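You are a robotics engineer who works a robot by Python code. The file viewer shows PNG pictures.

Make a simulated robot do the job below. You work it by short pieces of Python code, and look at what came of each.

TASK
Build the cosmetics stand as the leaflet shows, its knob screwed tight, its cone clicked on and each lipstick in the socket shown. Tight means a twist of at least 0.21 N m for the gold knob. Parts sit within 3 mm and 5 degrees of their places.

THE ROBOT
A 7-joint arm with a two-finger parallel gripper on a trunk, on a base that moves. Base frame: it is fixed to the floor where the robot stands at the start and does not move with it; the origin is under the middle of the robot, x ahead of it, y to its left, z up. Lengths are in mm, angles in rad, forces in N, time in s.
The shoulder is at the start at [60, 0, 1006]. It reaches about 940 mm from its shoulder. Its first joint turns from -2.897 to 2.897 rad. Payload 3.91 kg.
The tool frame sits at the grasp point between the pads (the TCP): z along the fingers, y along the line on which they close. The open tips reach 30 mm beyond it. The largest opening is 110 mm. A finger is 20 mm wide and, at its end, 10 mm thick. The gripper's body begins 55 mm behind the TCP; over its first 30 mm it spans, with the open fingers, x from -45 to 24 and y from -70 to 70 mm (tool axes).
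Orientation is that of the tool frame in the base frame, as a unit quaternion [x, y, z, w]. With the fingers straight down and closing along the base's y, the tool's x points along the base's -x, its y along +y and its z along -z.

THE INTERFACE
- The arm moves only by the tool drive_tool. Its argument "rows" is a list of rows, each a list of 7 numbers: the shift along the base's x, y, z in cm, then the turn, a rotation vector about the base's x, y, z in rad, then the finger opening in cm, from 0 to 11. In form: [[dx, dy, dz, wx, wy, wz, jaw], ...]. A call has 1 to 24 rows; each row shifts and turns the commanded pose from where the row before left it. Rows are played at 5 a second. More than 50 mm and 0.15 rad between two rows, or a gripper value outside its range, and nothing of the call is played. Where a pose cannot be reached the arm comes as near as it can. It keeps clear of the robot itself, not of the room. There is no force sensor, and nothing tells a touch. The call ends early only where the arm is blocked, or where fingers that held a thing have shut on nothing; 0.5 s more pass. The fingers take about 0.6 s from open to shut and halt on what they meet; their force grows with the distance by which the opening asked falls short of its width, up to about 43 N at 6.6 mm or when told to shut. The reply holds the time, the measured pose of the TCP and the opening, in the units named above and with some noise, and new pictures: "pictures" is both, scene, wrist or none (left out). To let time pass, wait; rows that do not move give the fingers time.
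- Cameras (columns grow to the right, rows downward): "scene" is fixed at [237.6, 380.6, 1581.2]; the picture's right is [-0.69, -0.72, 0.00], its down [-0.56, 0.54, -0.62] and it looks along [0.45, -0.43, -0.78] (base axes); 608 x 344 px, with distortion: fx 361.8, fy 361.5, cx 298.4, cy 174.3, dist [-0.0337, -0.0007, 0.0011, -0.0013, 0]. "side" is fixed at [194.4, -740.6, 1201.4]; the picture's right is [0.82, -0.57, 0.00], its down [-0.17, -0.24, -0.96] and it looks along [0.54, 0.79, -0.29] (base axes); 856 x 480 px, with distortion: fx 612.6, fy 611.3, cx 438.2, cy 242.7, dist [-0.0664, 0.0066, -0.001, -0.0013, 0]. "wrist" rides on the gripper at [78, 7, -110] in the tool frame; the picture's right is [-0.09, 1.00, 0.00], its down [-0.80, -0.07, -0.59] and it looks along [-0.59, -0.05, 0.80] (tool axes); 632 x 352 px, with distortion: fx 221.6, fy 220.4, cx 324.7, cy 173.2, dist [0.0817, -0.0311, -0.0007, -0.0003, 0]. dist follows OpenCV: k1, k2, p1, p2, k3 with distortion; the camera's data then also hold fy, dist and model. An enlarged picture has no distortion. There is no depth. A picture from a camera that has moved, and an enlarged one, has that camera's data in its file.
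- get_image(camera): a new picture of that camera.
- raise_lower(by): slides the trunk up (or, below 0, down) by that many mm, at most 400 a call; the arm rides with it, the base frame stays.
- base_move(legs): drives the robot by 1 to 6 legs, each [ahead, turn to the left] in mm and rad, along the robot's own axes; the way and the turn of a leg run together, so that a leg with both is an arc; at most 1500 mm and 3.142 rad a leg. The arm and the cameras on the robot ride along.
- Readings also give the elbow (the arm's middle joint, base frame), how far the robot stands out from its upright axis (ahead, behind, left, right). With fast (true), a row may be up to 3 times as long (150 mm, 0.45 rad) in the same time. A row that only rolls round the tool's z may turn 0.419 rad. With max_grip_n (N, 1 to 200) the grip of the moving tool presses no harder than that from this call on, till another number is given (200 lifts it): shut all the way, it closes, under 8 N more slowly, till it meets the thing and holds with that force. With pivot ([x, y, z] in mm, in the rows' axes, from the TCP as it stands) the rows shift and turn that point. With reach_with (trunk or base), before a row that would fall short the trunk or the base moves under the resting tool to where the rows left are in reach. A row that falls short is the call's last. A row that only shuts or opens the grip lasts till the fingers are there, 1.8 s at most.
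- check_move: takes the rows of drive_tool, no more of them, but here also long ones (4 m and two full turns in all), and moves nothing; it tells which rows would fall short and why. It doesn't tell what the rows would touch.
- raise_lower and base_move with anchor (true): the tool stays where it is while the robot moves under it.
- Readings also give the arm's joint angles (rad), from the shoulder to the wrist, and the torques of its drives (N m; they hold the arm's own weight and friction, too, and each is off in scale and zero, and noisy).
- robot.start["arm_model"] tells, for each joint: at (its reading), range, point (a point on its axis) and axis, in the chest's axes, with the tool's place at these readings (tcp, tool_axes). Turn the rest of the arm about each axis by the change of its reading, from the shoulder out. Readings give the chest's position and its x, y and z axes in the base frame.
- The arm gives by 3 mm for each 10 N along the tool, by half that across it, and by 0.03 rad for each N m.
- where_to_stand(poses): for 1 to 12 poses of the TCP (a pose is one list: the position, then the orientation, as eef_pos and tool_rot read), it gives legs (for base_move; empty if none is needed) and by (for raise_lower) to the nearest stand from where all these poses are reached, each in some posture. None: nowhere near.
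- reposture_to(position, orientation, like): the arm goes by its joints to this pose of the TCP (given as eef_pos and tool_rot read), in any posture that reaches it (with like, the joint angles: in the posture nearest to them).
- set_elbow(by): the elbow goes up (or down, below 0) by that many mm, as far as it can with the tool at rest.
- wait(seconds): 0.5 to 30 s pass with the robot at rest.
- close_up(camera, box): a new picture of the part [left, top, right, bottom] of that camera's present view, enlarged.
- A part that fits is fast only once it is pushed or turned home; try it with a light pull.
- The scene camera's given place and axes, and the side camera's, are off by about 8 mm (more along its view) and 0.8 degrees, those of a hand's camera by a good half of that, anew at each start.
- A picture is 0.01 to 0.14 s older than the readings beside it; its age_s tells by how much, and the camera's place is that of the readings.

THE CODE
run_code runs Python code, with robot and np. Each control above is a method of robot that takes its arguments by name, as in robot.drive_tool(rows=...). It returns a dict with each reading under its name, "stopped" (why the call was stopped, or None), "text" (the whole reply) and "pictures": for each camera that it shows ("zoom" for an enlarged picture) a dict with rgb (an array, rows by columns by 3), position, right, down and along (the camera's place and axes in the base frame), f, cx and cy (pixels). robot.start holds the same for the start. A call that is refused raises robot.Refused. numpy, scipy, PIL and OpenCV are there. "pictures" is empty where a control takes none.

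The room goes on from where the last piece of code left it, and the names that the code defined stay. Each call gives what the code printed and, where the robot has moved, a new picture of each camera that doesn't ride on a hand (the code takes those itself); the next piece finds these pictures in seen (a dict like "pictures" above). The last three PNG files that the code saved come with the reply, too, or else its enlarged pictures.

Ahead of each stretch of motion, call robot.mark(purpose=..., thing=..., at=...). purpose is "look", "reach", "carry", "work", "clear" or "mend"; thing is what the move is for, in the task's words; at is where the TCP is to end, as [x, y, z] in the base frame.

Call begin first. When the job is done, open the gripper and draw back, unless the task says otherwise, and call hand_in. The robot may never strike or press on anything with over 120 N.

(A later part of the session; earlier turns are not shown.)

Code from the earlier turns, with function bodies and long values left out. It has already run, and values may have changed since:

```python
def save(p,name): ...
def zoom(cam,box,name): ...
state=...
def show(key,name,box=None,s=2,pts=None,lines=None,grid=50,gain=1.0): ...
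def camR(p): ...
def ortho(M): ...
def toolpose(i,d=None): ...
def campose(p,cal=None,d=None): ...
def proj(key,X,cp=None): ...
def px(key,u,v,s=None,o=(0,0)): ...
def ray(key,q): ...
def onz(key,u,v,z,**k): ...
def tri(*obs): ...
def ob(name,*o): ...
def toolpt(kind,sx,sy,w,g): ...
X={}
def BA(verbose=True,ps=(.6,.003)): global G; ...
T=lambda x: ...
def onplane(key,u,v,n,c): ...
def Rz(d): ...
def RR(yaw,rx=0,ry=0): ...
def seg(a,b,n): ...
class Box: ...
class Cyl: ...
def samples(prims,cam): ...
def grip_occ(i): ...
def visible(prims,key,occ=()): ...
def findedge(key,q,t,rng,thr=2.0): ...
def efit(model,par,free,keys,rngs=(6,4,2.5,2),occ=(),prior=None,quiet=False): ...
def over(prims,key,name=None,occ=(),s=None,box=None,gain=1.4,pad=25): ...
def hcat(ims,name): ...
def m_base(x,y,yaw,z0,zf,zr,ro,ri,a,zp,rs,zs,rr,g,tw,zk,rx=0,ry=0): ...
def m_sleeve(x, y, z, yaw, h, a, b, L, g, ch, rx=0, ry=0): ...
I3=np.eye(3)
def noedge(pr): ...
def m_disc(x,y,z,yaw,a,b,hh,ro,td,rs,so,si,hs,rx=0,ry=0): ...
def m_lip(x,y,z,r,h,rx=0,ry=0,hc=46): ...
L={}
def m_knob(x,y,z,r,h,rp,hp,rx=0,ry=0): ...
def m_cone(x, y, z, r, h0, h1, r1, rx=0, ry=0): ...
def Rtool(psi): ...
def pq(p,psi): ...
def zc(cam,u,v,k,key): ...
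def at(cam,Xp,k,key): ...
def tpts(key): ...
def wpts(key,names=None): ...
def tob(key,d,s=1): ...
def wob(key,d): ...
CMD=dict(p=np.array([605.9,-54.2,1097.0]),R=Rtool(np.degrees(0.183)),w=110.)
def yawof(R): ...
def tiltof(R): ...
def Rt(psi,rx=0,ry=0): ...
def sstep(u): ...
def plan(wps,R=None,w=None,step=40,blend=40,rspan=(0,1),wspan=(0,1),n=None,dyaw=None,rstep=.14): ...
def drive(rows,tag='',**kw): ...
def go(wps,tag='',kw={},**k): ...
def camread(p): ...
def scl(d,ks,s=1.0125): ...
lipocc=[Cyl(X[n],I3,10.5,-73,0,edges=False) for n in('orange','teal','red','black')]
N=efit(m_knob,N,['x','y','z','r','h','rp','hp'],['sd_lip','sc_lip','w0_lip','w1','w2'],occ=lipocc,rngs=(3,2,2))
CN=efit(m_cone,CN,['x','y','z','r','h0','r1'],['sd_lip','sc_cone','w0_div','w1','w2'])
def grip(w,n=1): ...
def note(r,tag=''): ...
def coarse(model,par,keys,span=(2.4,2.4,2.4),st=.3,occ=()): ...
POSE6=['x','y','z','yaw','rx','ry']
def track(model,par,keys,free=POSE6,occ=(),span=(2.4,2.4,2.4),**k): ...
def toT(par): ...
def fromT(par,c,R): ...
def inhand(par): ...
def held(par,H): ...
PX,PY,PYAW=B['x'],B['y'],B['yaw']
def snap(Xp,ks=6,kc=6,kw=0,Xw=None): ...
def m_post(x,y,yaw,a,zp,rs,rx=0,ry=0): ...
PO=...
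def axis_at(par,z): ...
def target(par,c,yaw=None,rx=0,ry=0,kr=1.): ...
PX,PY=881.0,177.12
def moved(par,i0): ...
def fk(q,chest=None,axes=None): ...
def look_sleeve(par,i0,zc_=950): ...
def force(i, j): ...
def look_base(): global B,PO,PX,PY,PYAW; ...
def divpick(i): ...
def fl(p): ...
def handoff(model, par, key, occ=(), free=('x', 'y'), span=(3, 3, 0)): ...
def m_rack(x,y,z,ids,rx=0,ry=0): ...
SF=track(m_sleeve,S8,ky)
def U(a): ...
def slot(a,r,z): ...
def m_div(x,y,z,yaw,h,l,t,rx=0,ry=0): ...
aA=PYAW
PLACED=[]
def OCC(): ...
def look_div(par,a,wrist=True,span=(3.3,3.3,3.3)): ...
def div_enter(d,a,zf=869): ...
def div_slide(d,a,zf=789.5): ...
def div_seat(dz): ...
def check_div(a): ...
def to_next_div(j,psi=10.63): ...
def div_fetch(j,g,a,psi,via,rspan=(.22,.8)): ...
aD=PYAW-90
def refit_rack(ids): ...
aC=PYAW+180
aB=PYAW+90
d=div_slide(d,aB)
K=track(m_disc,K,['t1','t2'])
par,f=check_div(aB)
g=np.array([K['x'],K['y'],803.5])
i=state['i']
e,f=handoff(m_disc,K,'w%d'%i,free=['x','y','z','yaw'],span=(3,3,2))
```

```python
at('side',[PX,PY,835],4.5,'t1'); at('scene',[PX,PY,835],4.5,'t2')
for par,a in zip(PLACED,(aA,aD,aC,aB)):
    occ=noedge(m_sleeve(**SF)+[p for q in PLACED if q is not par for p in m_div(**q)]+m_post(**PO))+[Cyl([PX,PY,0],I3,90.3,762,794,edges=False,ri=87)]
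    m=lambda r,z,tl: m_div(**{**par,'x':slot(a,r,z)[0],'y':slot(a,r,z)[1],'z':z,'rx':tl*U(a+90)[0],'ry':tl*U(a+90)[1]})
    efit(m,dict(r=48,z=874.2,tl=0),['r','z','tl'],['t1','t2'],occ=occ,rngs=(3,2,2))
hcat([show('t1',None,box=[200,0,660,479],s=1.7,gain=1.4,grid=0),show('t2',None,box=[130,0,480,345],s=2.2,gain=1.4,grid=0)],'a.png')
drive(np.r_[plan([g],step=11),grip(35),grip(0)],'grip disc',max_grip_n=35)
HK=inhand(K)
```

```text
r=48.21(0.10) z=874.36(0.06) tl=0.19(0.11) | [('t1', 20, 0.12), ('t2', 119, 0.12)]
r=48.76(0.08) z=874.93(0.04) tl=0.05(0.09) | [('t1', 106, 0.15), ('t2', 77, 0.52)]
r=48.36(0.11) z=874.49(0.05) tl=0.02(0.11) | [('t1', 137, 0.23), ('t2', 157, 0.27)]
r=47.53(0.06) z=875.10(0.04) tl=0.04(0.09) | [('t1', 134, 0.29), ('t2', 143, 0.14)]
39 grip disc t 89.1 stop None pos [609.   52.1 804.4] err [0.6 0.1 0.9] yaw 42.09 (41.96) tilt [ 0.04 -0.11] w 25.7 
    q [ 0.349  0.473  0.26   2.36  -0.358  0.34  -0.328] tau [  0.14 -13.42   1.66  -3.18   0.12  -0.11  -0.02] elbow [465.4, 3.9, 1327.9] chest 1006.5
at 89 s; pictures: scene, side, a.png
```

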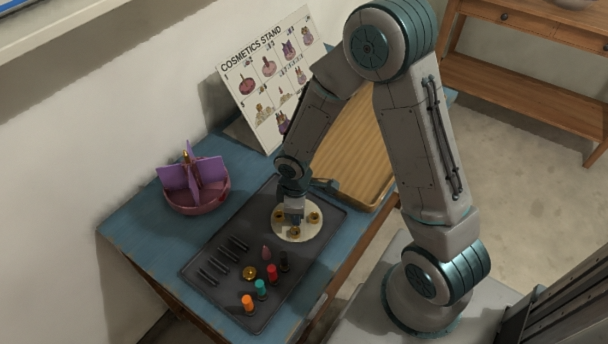

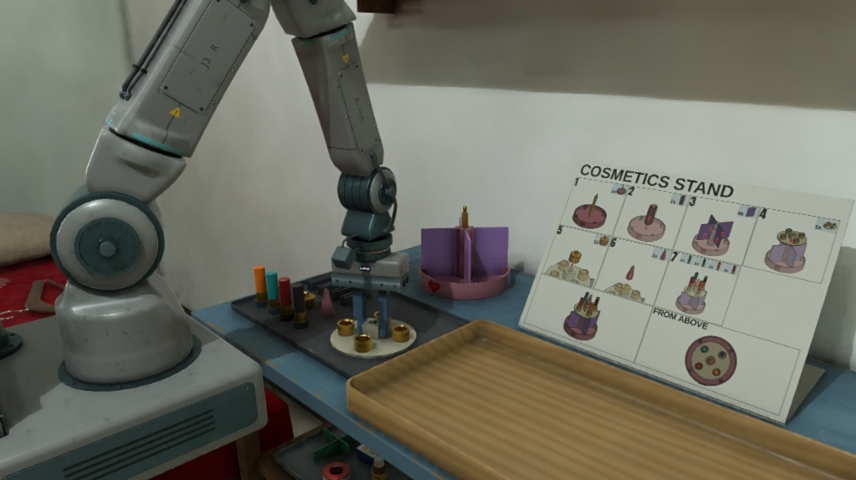

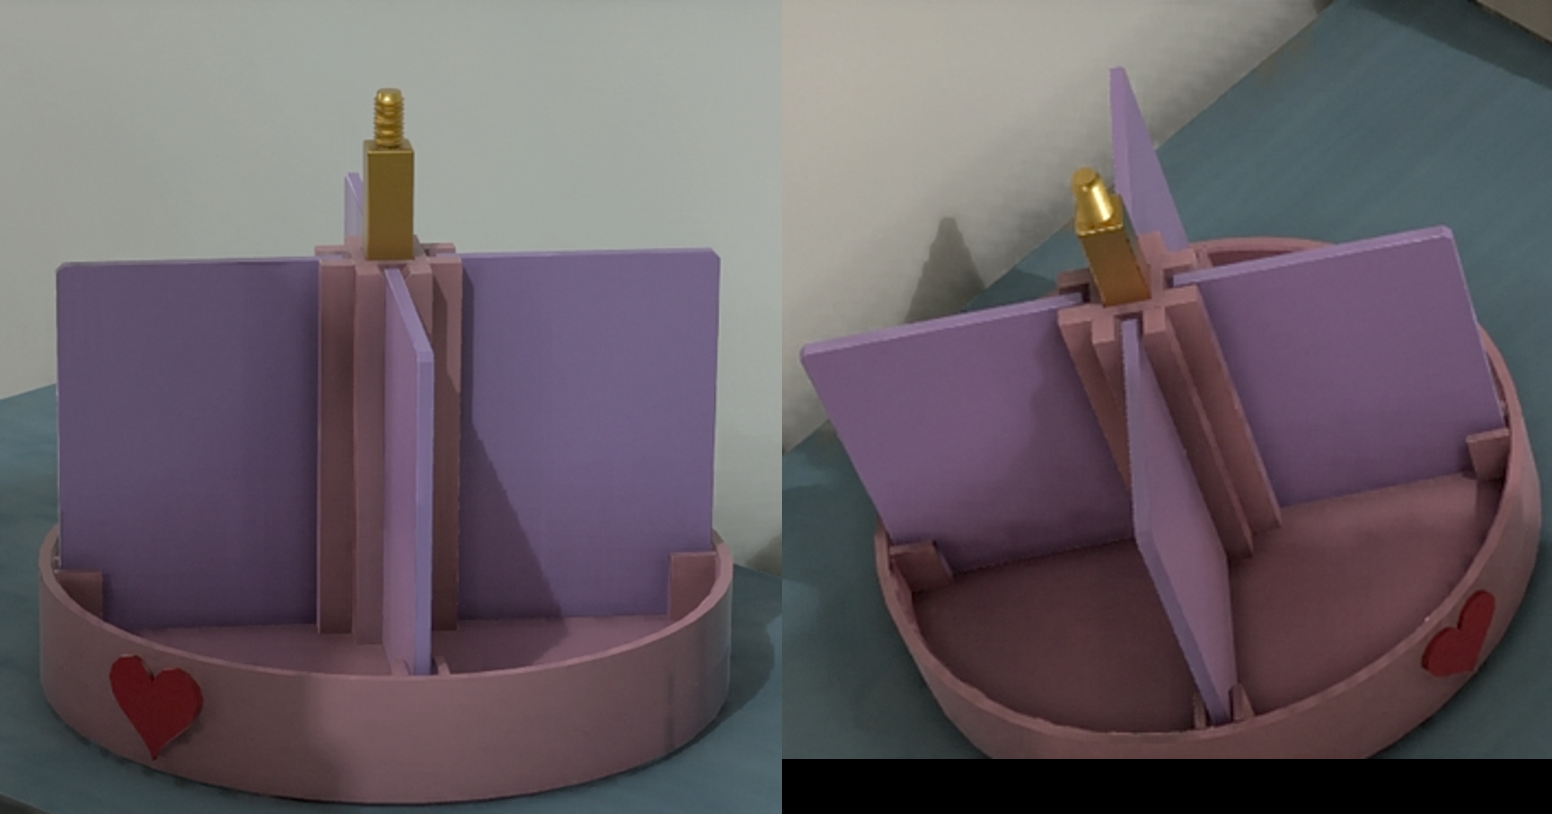

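```python
robot.mark(purpose='carry',thing='top disc with the sockets',at=fl([PX,PY,915]))
go([[*CMD['p'][:2],972],[PX,PY,966]],R=Rt(PYAW),blend=[(120,130)],rspan=(.15,.85),step=32,tag='disc over post')
def look_disc(par):
    ky=snap([par['x'],par['y'],par['z']-22],6,5.5,3.5,[par['x'],par['y'],par['z']]); k=track(m_disc,par,ky,span=(3,3,3))
    print('foot',axis_at(k,k['z']-30)-[PX,PY,0])
    hcat([over(m_disc(**k),ky[0],box='auto',s=1.4,pad=50),over(m_disc(**k),ky[1],box='auto',s=2)],'a.png'); show('w%d'%state['i'],'b.png',s=1.5,gain=1.3,grid=0); return k
k=look_disc(held(K,HK))
```

```text
40 disc over post t 93.0 stop None pos [881.2 176.9 965.7] err [ 0.2 -0.2 -0.3] yaw 59.75 (59.76) tilt [-0.1  -0.06] w 25.7 
    q [ 0.18   0.82   0.452  1.121 -0.344  1.271 -0.613] tau [  0.03 -22.85   3.65  -7.4    0.12  -0.11   0.02] elbow [561.2, 49.8, 1241.1] chest 1004.8
x=879.63(0.03) y=177.98(0.02) z=954.83(0.03) yaw=59.61(0.05) rx=-0.31(0.03) ry=0.22(0.03) | [('sd40', 317, 0.26), ('sc40', 291, 0.38)]
foot [ -1.465   0.688 924.828]
at 93 s; pictures: scene, side, a.png, b.png
```

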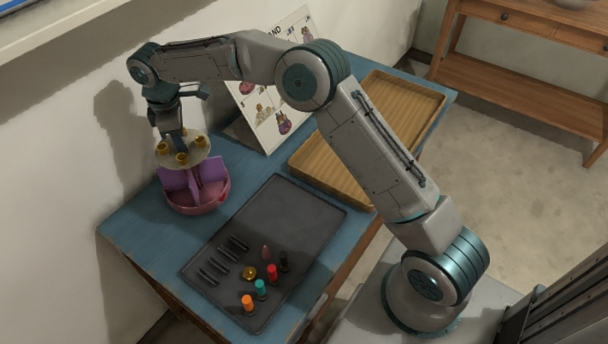

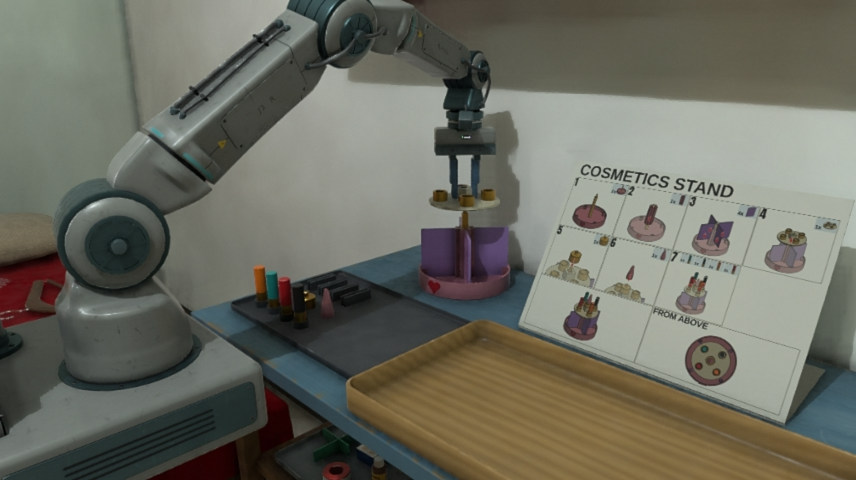

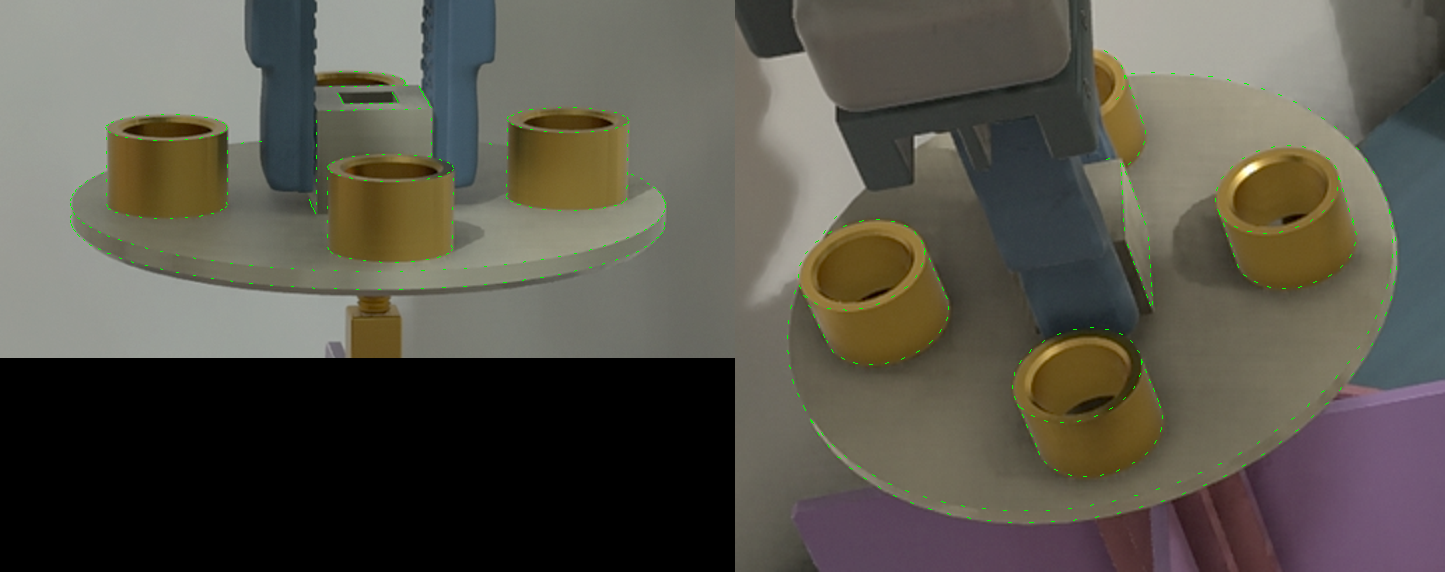

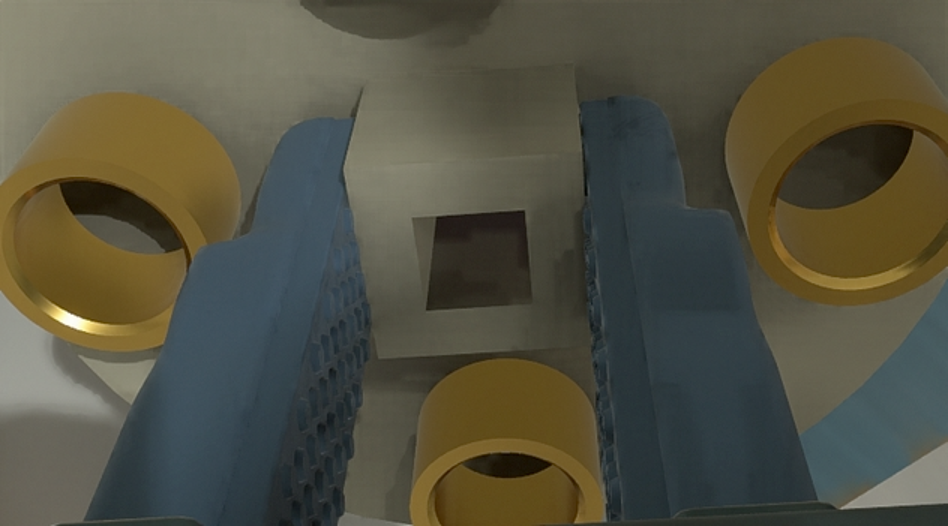

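```python
i0=state['i']; p=CMD['p']+[1.0,-.25,0]
go([p+[0,0,-5],p+[0,0,-18.6]],step=5,blend=2,tag='disc at shoulder'); k=look_disc(moved(k,i0))
```

```text
41 disc at shoulder t 94.7 stop None pos [881.1 177.1 947.4] err [-0.9  0.2  0. ] yaw 59.75 (59.76) tilt [ 0. -0.] w 25.7 
    q [ 0.182  0.838  0.447  1.14  -0.349  1.234 -0.611] tau [ -0.61 -22.5    3.3   -7.4   -0.04  -0.09   0.01] elbow [563.0, 42.5, 1234.2] chest 1004.7
x=880.99(0.03) y=176.79(0.02) z=937.45(0.02) yaw=59.55(0.05) rx=-0.25(0.03) ry=0.17(0.03) | [('sd41', 308, 0.28), ('sc41', 288, 0.35)]
foot [ -0.085  -0.471 907.452]
at 95 s; pictures: scene, side, a.png, b.png
```

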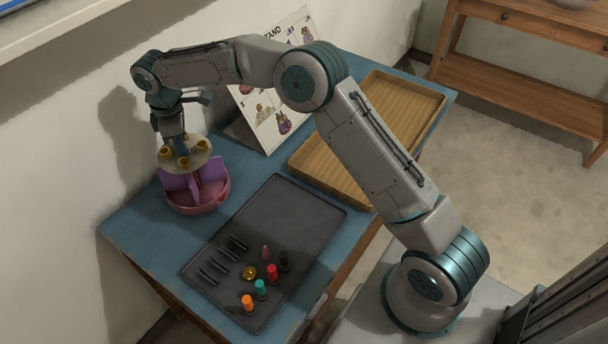

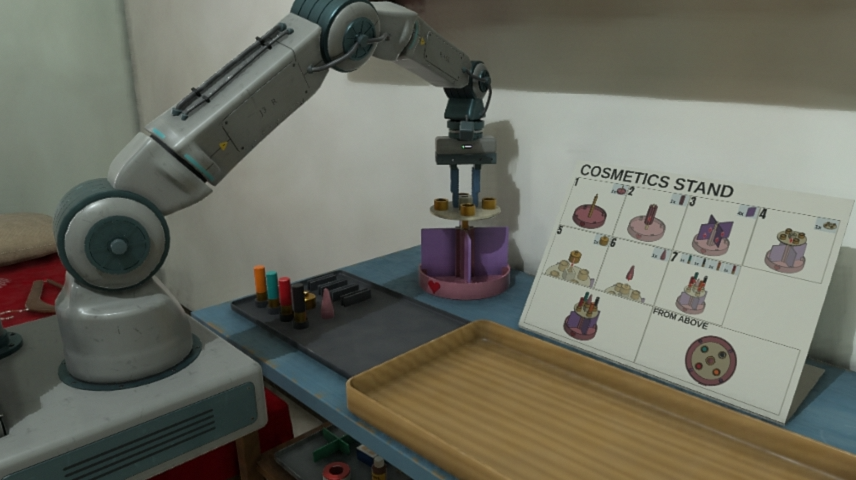

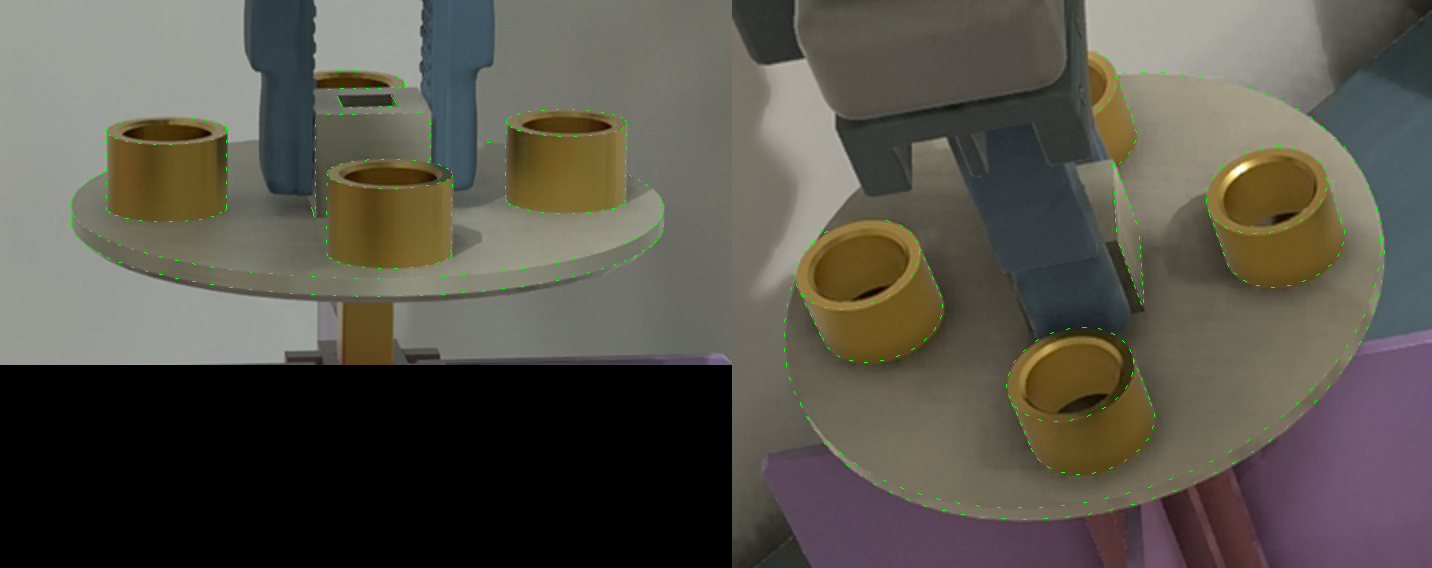

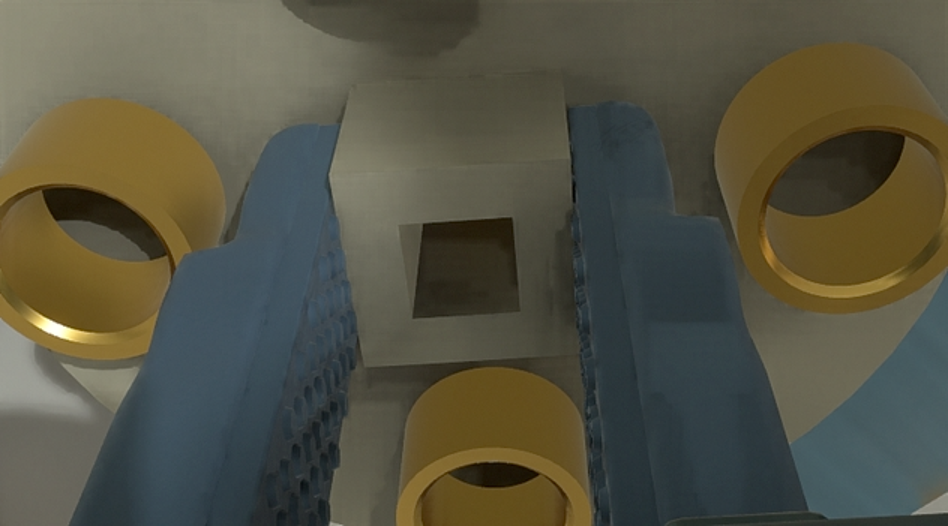

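```python
i0=state['i']; go([CMD['p']+[0,0.05,-10]],step=2.6,tag='disc enter'); f=force(state['i'],i0); print(f); k=look_disc(moved(k,i0))
assert k['z']<929.5 and f[2]<5
i1=state['i']; go([CMD['p']+[0,0,905.4-k['z']]],step=6,tag='disc down'); f=force(state['i'],i0); print(f); k=look_disc(moved(k,i1))
```

```text
42 disc enter t 96.1 stop None pos [881.6 177.5 937.3] err [-0.4  0.6 -0.1] yaw 59.75 (59.76) tilt [-0.1  -0.06] w 25.7 
    q [ 0.18   0.848  0.442  1.148 -0.351  1.216 -0.607] tau [ -0.63 -22.59   3.41  -7.85   0.    -0.04   0.02] elbow [567.3, 45.3, 1231.7] chest 1004.7
[ 0.2 -0.  -0.9]
x=881.46(0.03) y=177.51(0.02) z=927.65(0.03) yaw=59.58(0.05) rx=-0.26(0.03) ry=0.17(0.03) | [('sd42', 310, 0.25), ('sc42', 288, 0.36)]
foot [  0.389   0.25  897.651]
43 disc down t 97.5 stop None pos [881.5 177.8 916.2] err [-0.5  0.9  1.1] yaw 59.75 (59.76) tilt [ 0. -0.] w 25.7 
    q [ 0.18   0.869  0.435  1.175 -0.358  1.169 -0.602] tau [ -0.87 -20.91   2.86  -6.01   0.    -0.21   0.07] elbow [573.1, 43.5, 1220.1] chest 1004.8
[-0.3 -0.4  3.8]
x=881.40(0.03) y=176.84(0.02) z=905.63(0.03) yaw=59.56(0.05) rx=-0.18(0.03) ry=0.15(0.03) | [('sd43', 303, 0.23), ('sc43', 290, 0.32)]
foot [  0.337  -0.378 875.626]
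at 98 s; pictures: scene, side, a.png, b.png
```

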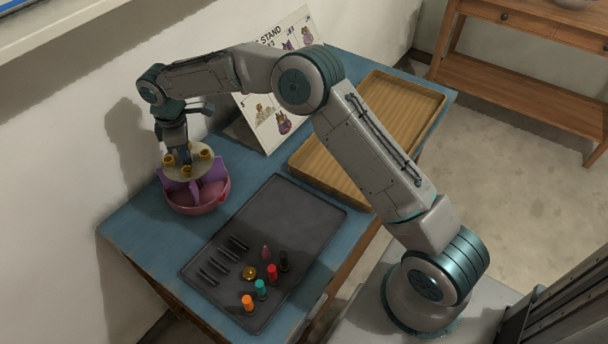

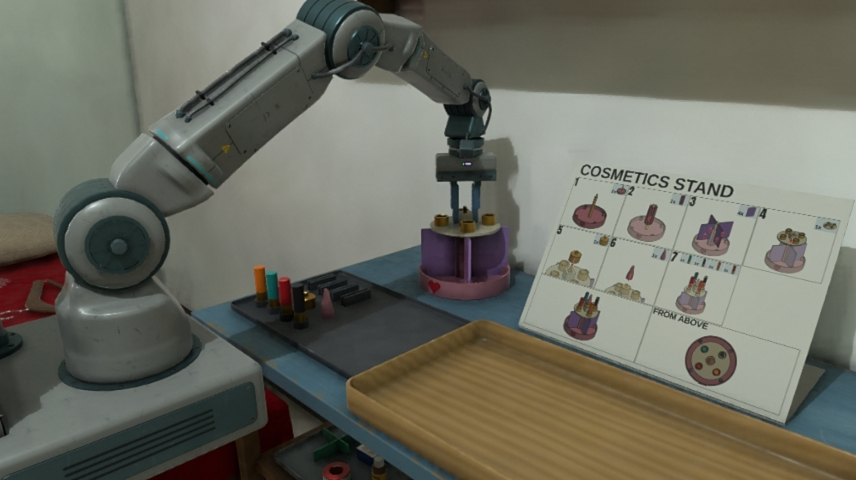

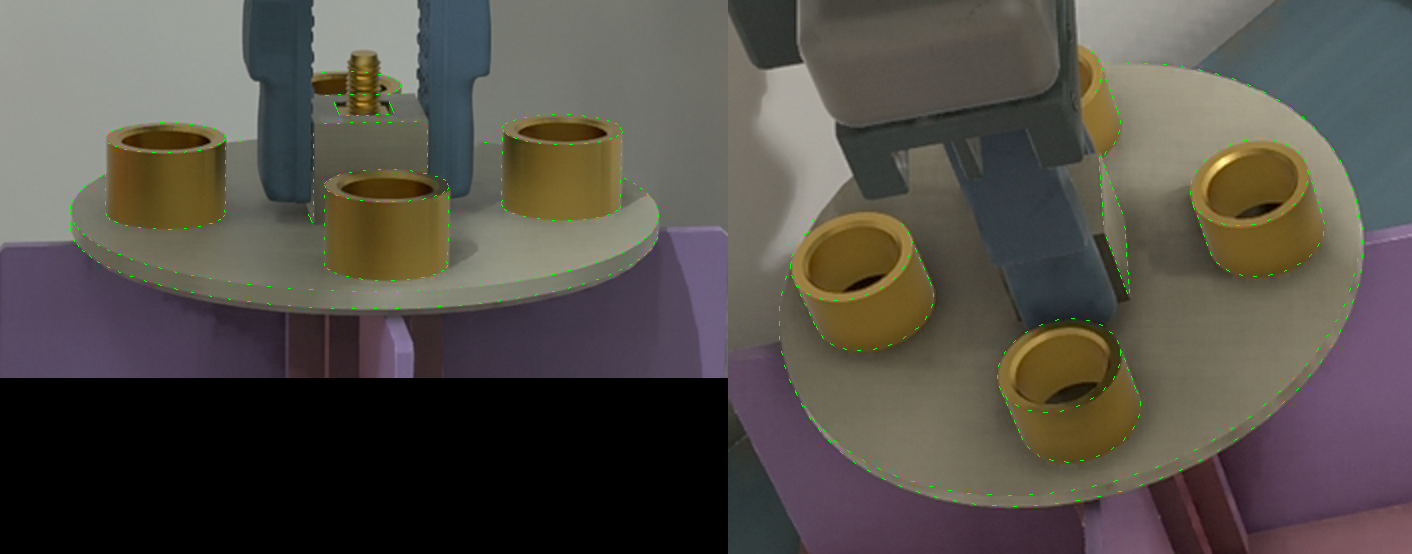

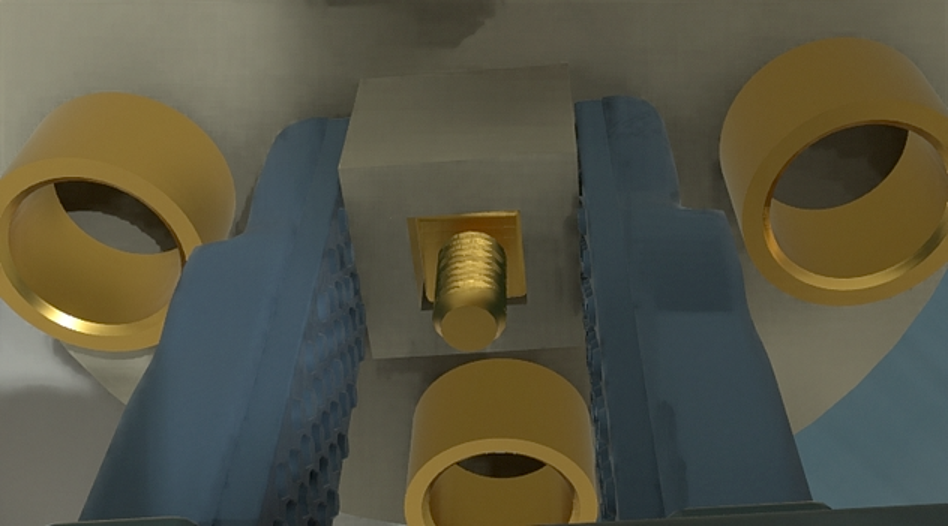

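```python
KF=k
def refit_small(lips,knob=True,cone=True):
    global N,CN,lipocc
    at('side',[535,215,800],6,'t1'); at('scene',[540,225,800],4.6,'t2')
    lipocc=[Cyl([L[n]['x'],L[n]['y'],L[n]['z']],I3,10,-73,0,edges=False) for n in lips]
    for n in lips:
        occ=[Cyl([L[m]['x'],L[m]['y'],L[m]['z']],I3,10,-72,0,edges=False) for m in lips if m!=n]+[Cyl(X[m],I3,14,-73,-60,edges=False) for m in L]
        L[n]=track(m_lip,L[n],['t1','t2'],occ=occ,span=(1.8,1.8,0))
    if knob: N=track(m_knob,N,['t1','t2'],free='xyz',occ=lipocc,span=(1.8,1.8,0))
    if cone: CN=track(m_cone,CN,['t1','t2'],free='xyz',occ=lipocc,span=(1.8,1.8,0))
refit_small(list(L))
robot.mark(purpose='clear',thing='top disc with the sockets',at=fl(CMD['p']+[0,0,12]))
drive(np.r_[grip(35),[[0,0,1.2,0,0,0,3.5]]],'release')
g=np.array([N['x'],N['y'],797.3]); robot.mark(purpose='reach',thing='gold knob',at=fl(g))
go([[*CMD['p'][:2],985],[g[0],g[1],925],[g[0],g[1],835]],R=Rt(70),w=44,blend=[(30,60),(100,45)],rspan=(.2,.85),wspan=(.25,.7),step=36,tag='above knob')
i=state['i']; at('wrist',[g[0],g[1],785],4,'w%d'%i)
e,f=handoff(m_knob,N,'w%d'%i,free='xy',span=(3,3,0)); over(m_knob(**f),'w%d'%i,'a.png',s=1.8)
ky=snap([PX,PY,895],6,6); KF=track(m_disc,KF,ky); q=proj(ky[0],[PX,PY,911]); show(ky[0],'b.png',box=[q[0]-60,q[1]-40,q[0]+60,q[1]+40],s=8,gain=1.4,grid=10)
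```

```text
x=508.46(0.06) y=288.52(0.06) z=837.74(0.06) rx=0.13(0.13) ry=0.04(0.11) | [('t1', 38, 0.13), ('t2', 56, 0.1)]
x=515.98(0.06) y=247.28(0.07) z=837.80(0.07) rx=0.23(0.14) ry=-0.02(0.10) | [('t1', 56, 0.27), ('t2', 56, 0.2)]
x=523.77(0.06) y=206.02(0.07) z=837.73(0.06) rx=0.18(0.13) ry=0.11(0.11) | [('t1', 53, 0.34), ('t2', 57, 0.18)]
x=531.54(0.06) y=164.85(0.09) z=837.55(0.08) rx=-0.32(0.21) ry=0.15(0.12) | [('t1', 50, 0.18), ('t2', 56, 0.27)]
x=572.75(0.05) y=236.84(0.05) z=792.60(0.05) | [('t1', 46, 0.22), ('t2', 88, 0.28)]
x=585.08(0.03) y=175.60(0.04) z=764.15(0.08) | [('t1', 64, 0.18), ('t2', 64, 0.1)]
44 release t 98.6 stop None pos [882.  177.  927.8] err [0.  0.1 0.7] yaw 59.75 (59.76) tilt [ 0. -0.] w 34.4 
    q [ 0.182  0.853  0.436  1.168 -0.351  1.189 -0.607] tau [ -0.52 -22.01   3.39  -7.42   0.05   0.09   0.02] elbow [569.4, 44.6, 1229.2] chest 1004.7
45 above knob t 102.2 stop None pos [573.4 239.5 835.9] err [0.7 2.7 0.9] yaw 70.05 (70.00) tilt [0.25 0.04] w 43.7 
    q [ 0.01   0.461  0.475  2.271 -0.436  0.494 -0.227] tau [ -0.44 -13.65   2.22  -4.14   0.04   0.     0.05] elbow [452.6, 78.9, 1329.3] chest 1004.7
x=573.39(0.02) y=236.28(0.03) | [('w45', 79, 0.23)]
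hand is off by [-0.57  0.83  0.  ]
x=881.23(0.03) y=176.71(0.02) z=905.62(0.03) yaw=59.55(0.04) rx=-0.11(0.03) ry=0.10(0.03) | [('sd45', 356, 0.36), ('sc45', 405, 0.37)]
at 102 s; pictures: scene, side, a.png, b.png
```

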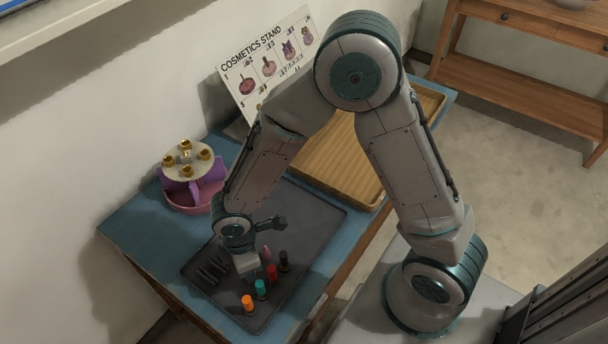

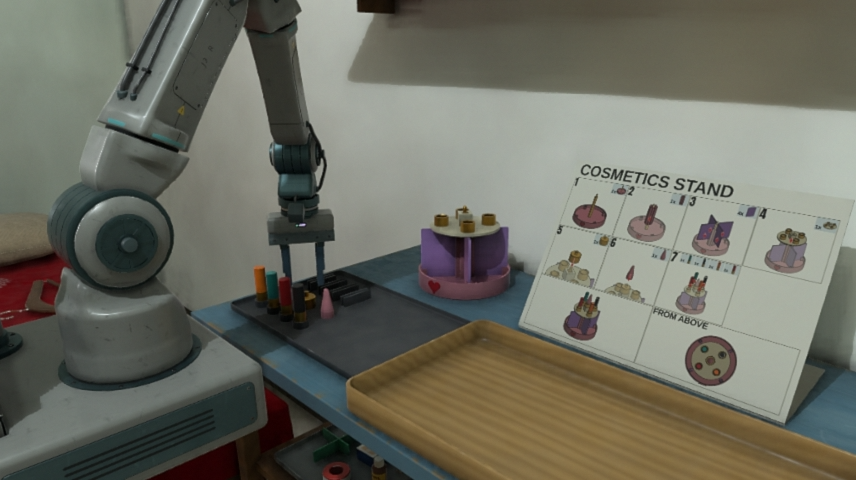

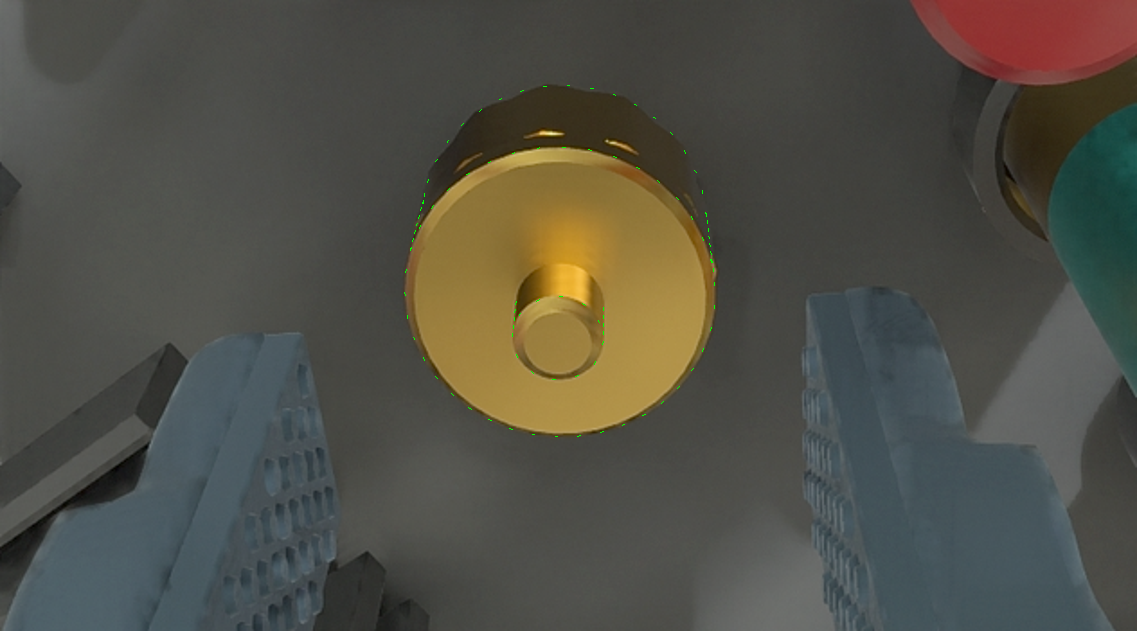

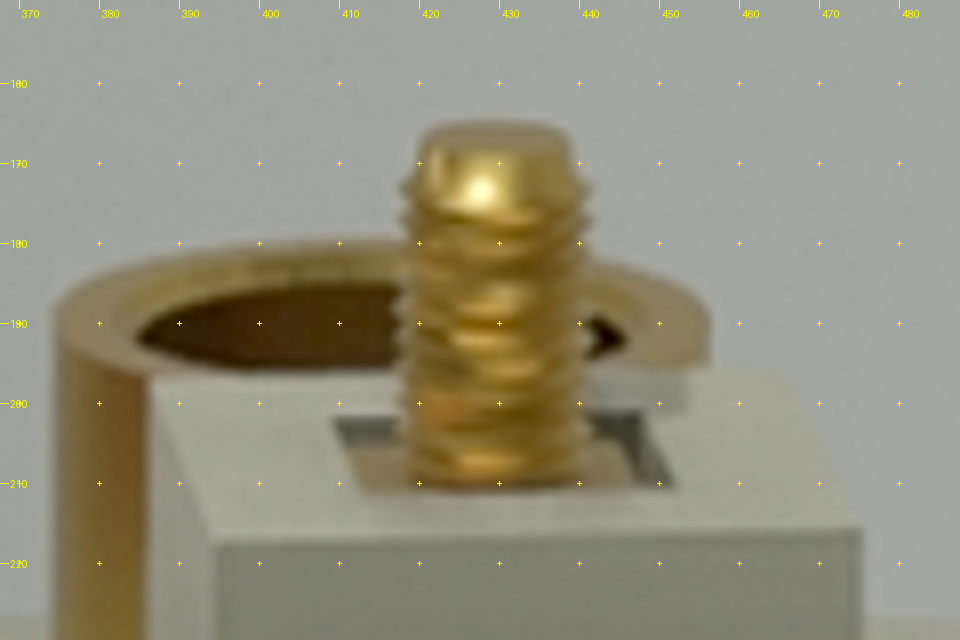

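```python
drive(np.r_[plan([g+[.2,-.3,0]],R=Rt(85),step=12),grip(44),grip(0)],'grip knob',max_grip_n=25)
assert 28<state['w']<35
HN=inhand(N); robot.mark(purpose='carry',thing='gold knob',at=fl([PX,PY,946]))
rows=plan([[*CMD['p'][:2],968],[PX,PY,959.5]],R=Rt(180),blend=[(115,130)],rspan=(.1,1),step=32,rstep=.148)
t=robot.check_move(rows=rows.tolist())['text']; print(len(rows),np.abs(rows[:,5]).max(),t); assert 'every row' in t
r=drive(rows,'knob over screw'); print(r['text'])
def look_knob(par,span=(3,3,3),free=POSE6):
    c=[par['x'],par['y'],par['z']-15]; ky=snap(c,6,6,5); kw='w%d'%state['i']; occ=noedge(m_disc(**KF))
    n=track(m_knob,par,ky,span=span,occ=occ,free=free,prior={'rx':.5,'ry':.5}); print('foot',axis_at(n,n['z']-28.6)-[PX,PY,0])
    nw=track(m_knob,n,[kw],free='xyz',span=(2.4,2.4,2.4),quiet=True); tp,tR=toolpose(state['i']); print('in hand',(tR.T@(toT(nw)[0]-tp)).round(2))
    hcat([over(m_knob(**n),ky[0],box='auto',s=2.4,pad=70,occ=occ),over(m_knob(**n),ky[1],box='auto',s=2.8,pad=50,occ=occ),over(m_knob(**nw),kw,box='auto',s=1.4)],'a.png'); return n
n=look_knob(held(N,HN))
```

```text
46 grip knob t 104.3 stop None pos [573.1 237.1 796.6] err [ 0.2  0.6 -0.7] yaw 84.97 (85.00) tilt [0.09 0.24] w 30.5 
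    q [ 0.     0.565  0.464  2.276 -0.614  0.424 -0.328] tau [ -0.04 -14.41   2.87  -3.43   0.14   0.09  -0.04] elbow [484.6, 90.2, 1306.8] chest 1004.5
19 0.1476512020639854 every row is in reach
47 knob over screw t 108.3 stop None pos [882.5 176.6 959.4] err [ 1.5 -0.5 -0.1] yaw 179.89 (180.00) tilt [-0.34  0.  ] w 30.4 
    q [ 0.375  0.96   0.913  1.112 -0.726  1.377 -2.522] tau [ -0.48 -22.19   6.37  -5.55   0.05  -0.13   0.07] elbow [583.5, -0.6, 1208.9] chest 1004.7
time: 108.3
eef_pos: [882.5, 176.6, 959.4]
tool_rot: [1.0, -0.001, 0.0, 0.003]
gripper_width: 30.4
joint angles: [0.375, 0.96, 0.913, 1.112, -0.726, 1.377, -2.522]
joint torques: [-0.48, -22.19, 6.37, -5.55, 0.05, -0.13, 0.07]
elbow: [583.5, -0.6, 1208.9]
joints allow a turn about the tool's z of: [6.109, -0.524]
trunk travel left (down, up): [-451.0, 159.0]
robot x, y, heading: [203.0, 21.7, 0.182]
stands out: [802.0, 250.0, 258.0, 258.0]
chest position: [200.9, 18.1, 1004.7]
chest axes: [[0.9832, 0.1825, -0.0002], [-0.1825, 0.9832, 0.0], [0.0002, 0.0, 1.0]]
x=880.82(0.08) y=177.22(0.07) z=955.03(0.06) rx=-0.31(0.27) ry=0.29(0.23) | [('sd47', 38, 0.23), ('sc47', 54, 0.17)]
foot [ -0.313  -0.064 926.425]
in hand [-0.96 -0.25  5.93]
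at 108 s; pictures: scene, side, a.png
```

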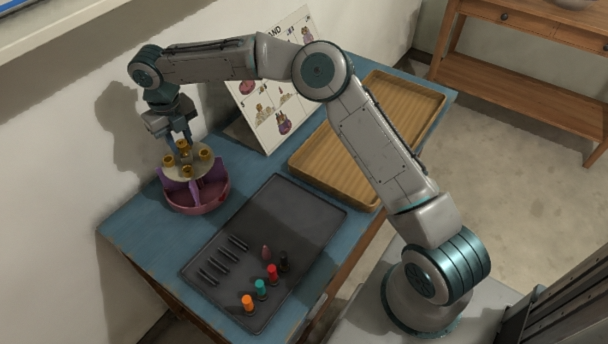

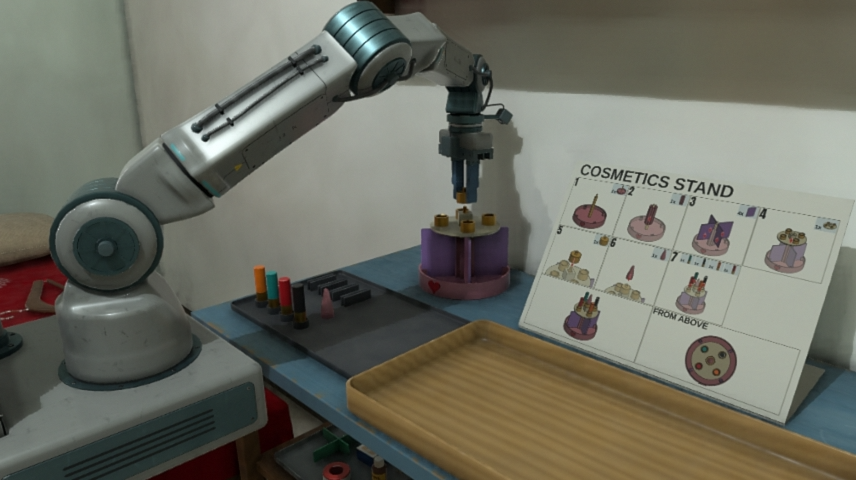

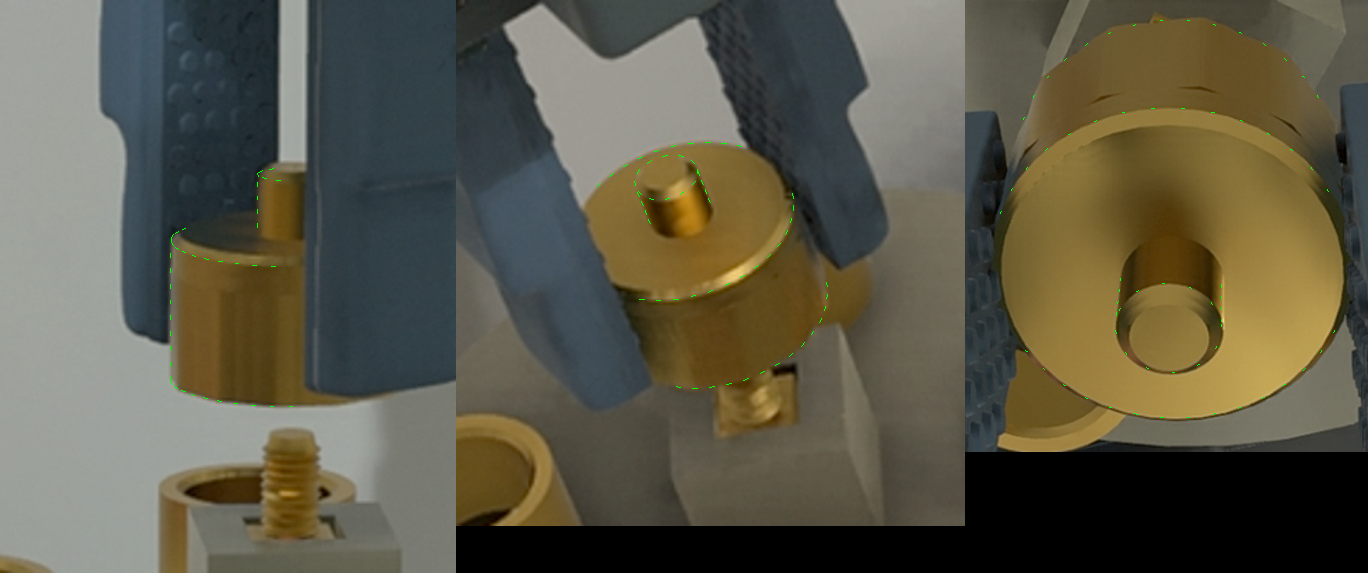

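```python
iF=state['i']; go([CMD['p']+[0,0,-12]],step=3.5,tag='knob down'); print(force(state['i'],iF)); n=look_knob(moved(n,iF))
```

```text
48 knob down t 109.9 stop None pos [881.6 178.2 948.2] err [0.6 1.1 0.7] yaw 179.89 (180.00) tilt [-0.34  0.  ] w 30.4 
    q [ 0.377  0.967  0.906  1.136 -0.73   1.353 -2.512] tau [ -0.84 -21.86   6.36  -6.26  -0.01  -0.02  -0.03] elbow [586.7, -4.5, 1202.8] chest 1004.7
[ 0.1  0.2 -0.8]
x=880.02(0.12) y=177.54(0.08) z=944.35(0.09) rx=-1.51(0.38) ry=0.36(0.28) | [('sd48', 33, 0.56), ('sc48', 55, 0.3)]
foot [ -1.139  -0.337 915.753]
in hand [-0.78 -0.27  5.56]
at 110 s; pictures: scene, side, a.png
```

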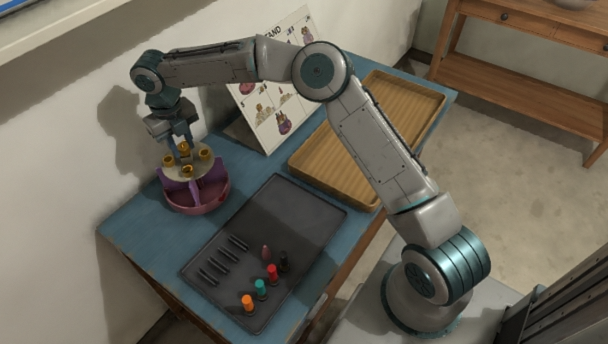

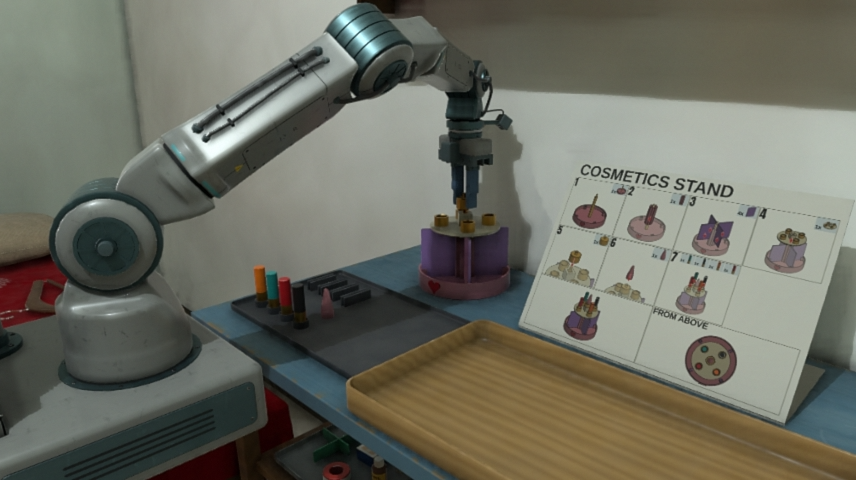

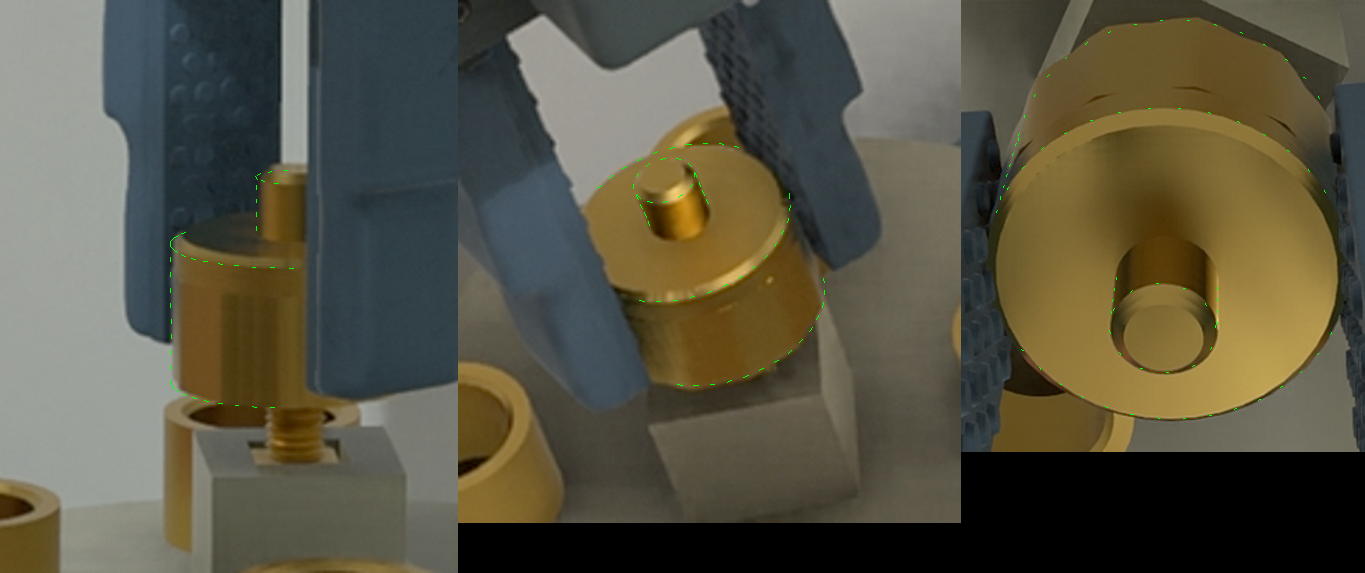

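```python
n.update(rx=0,ry=0)
i0=state['i']; go([CMD['p']+[.4,0,-4]],step=1.8,tag='knob down'); print(force(state['i'],iF)); n=look_knob(moved(n,i0),free='xyz',span=(2,2,4.5))
```

```text
49 knob down t 111.0 stop None pos [880.5 178.5 944.3] err [-0.9  1.4  0.8] yaw 179.89 (180.00) tilt [-0.34 -0.11] w 30.4 
    q [ 0.38   0.967  0.904  1.147 -0.731  1.34  -2.508] tau [ -0.23 -21.03   6.09  -4.83   0.17   0.47   0.03] elbow [584.8, -5.5, 1203.4] chest 1004.7
[2.7 1.1 0.8]
x=880.16(0.08) y=177.10(0.06) z=940.58(0.07) | [('sd49', 39, 0.52), ('sc49', 54, 0.3)]
foot [ -0.822  -0.029 911.984]
in hand [-0.88 -0.19  5.74]
at 111 s; pictures: scene, side, a.png
```

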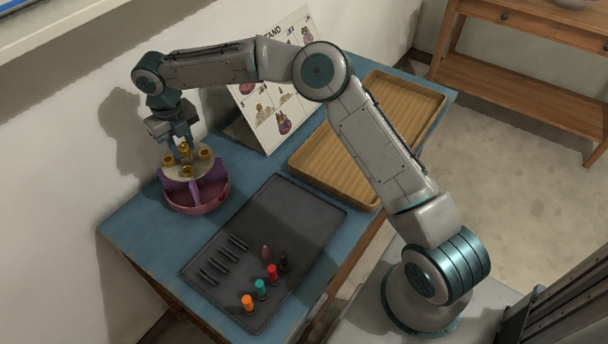

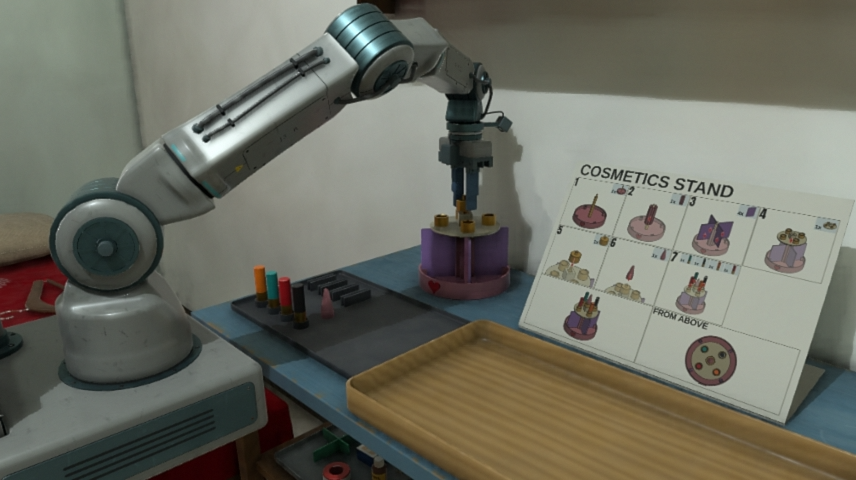

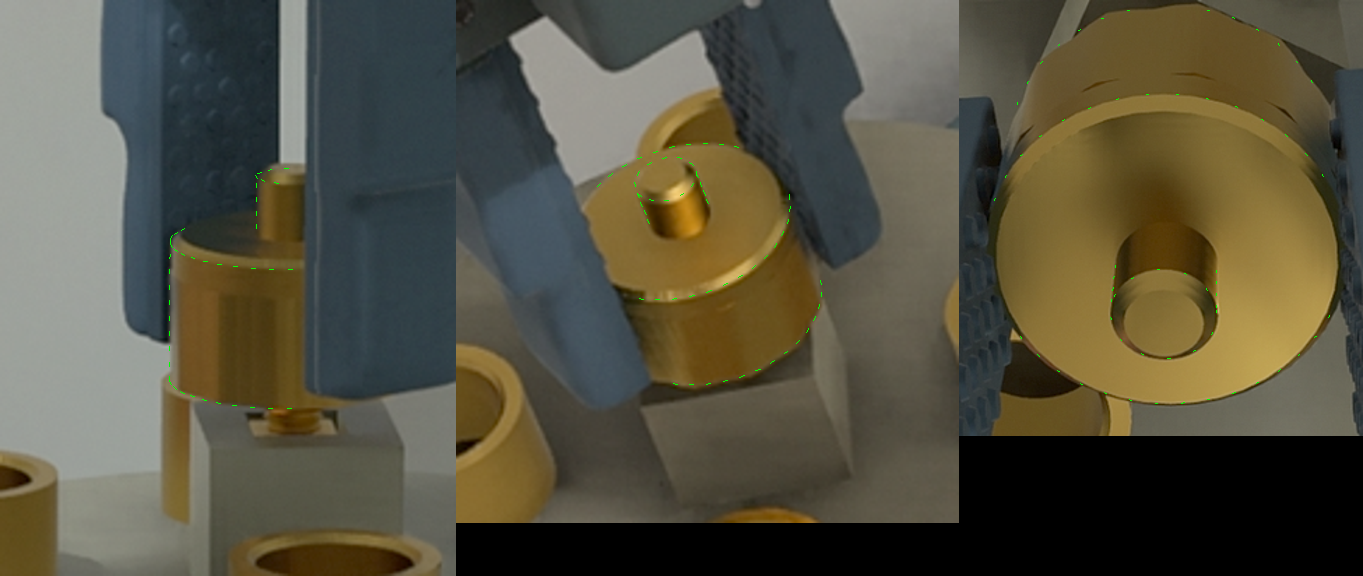

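```python
i0=state['i']; go([CMD['p']+[.5,.15,-3.5]],step=1.8,tag='knob down'); print(force(state['i'],iF)); n=look_knob(moved(n,i0),free='xyz',span=(1.5,1.5,4))
```

```text
50 knob down t 111.6 stop None pos [881.2 178.6 942. ] err [-0.7  1.3  2. ] yaw 179.89 (180.00) tilt [-0.23  0.  ] w 30.4 
    q [ 0.379  0.972  0.902  1.141 -0.733  1.34  -2.51 ] tau [ -1.9  -20.68   6.09  -4.03   0.34   0.09   0.08] elbow [588.2, -6.0, 1201.7] chest 1004.8
[ 1.9 -1.   3. ]
x=880.74(0.07) y=177.17(0.06) z=937.98(0.07) | [('sd50', 37, 0.56), ('sc50', 55, 0.26)]
foot [ -0.245   0.039 909.376]
in hand [-0.86 -0.15  5.67]
at 112 s; pictures: scene, side, a.png
```

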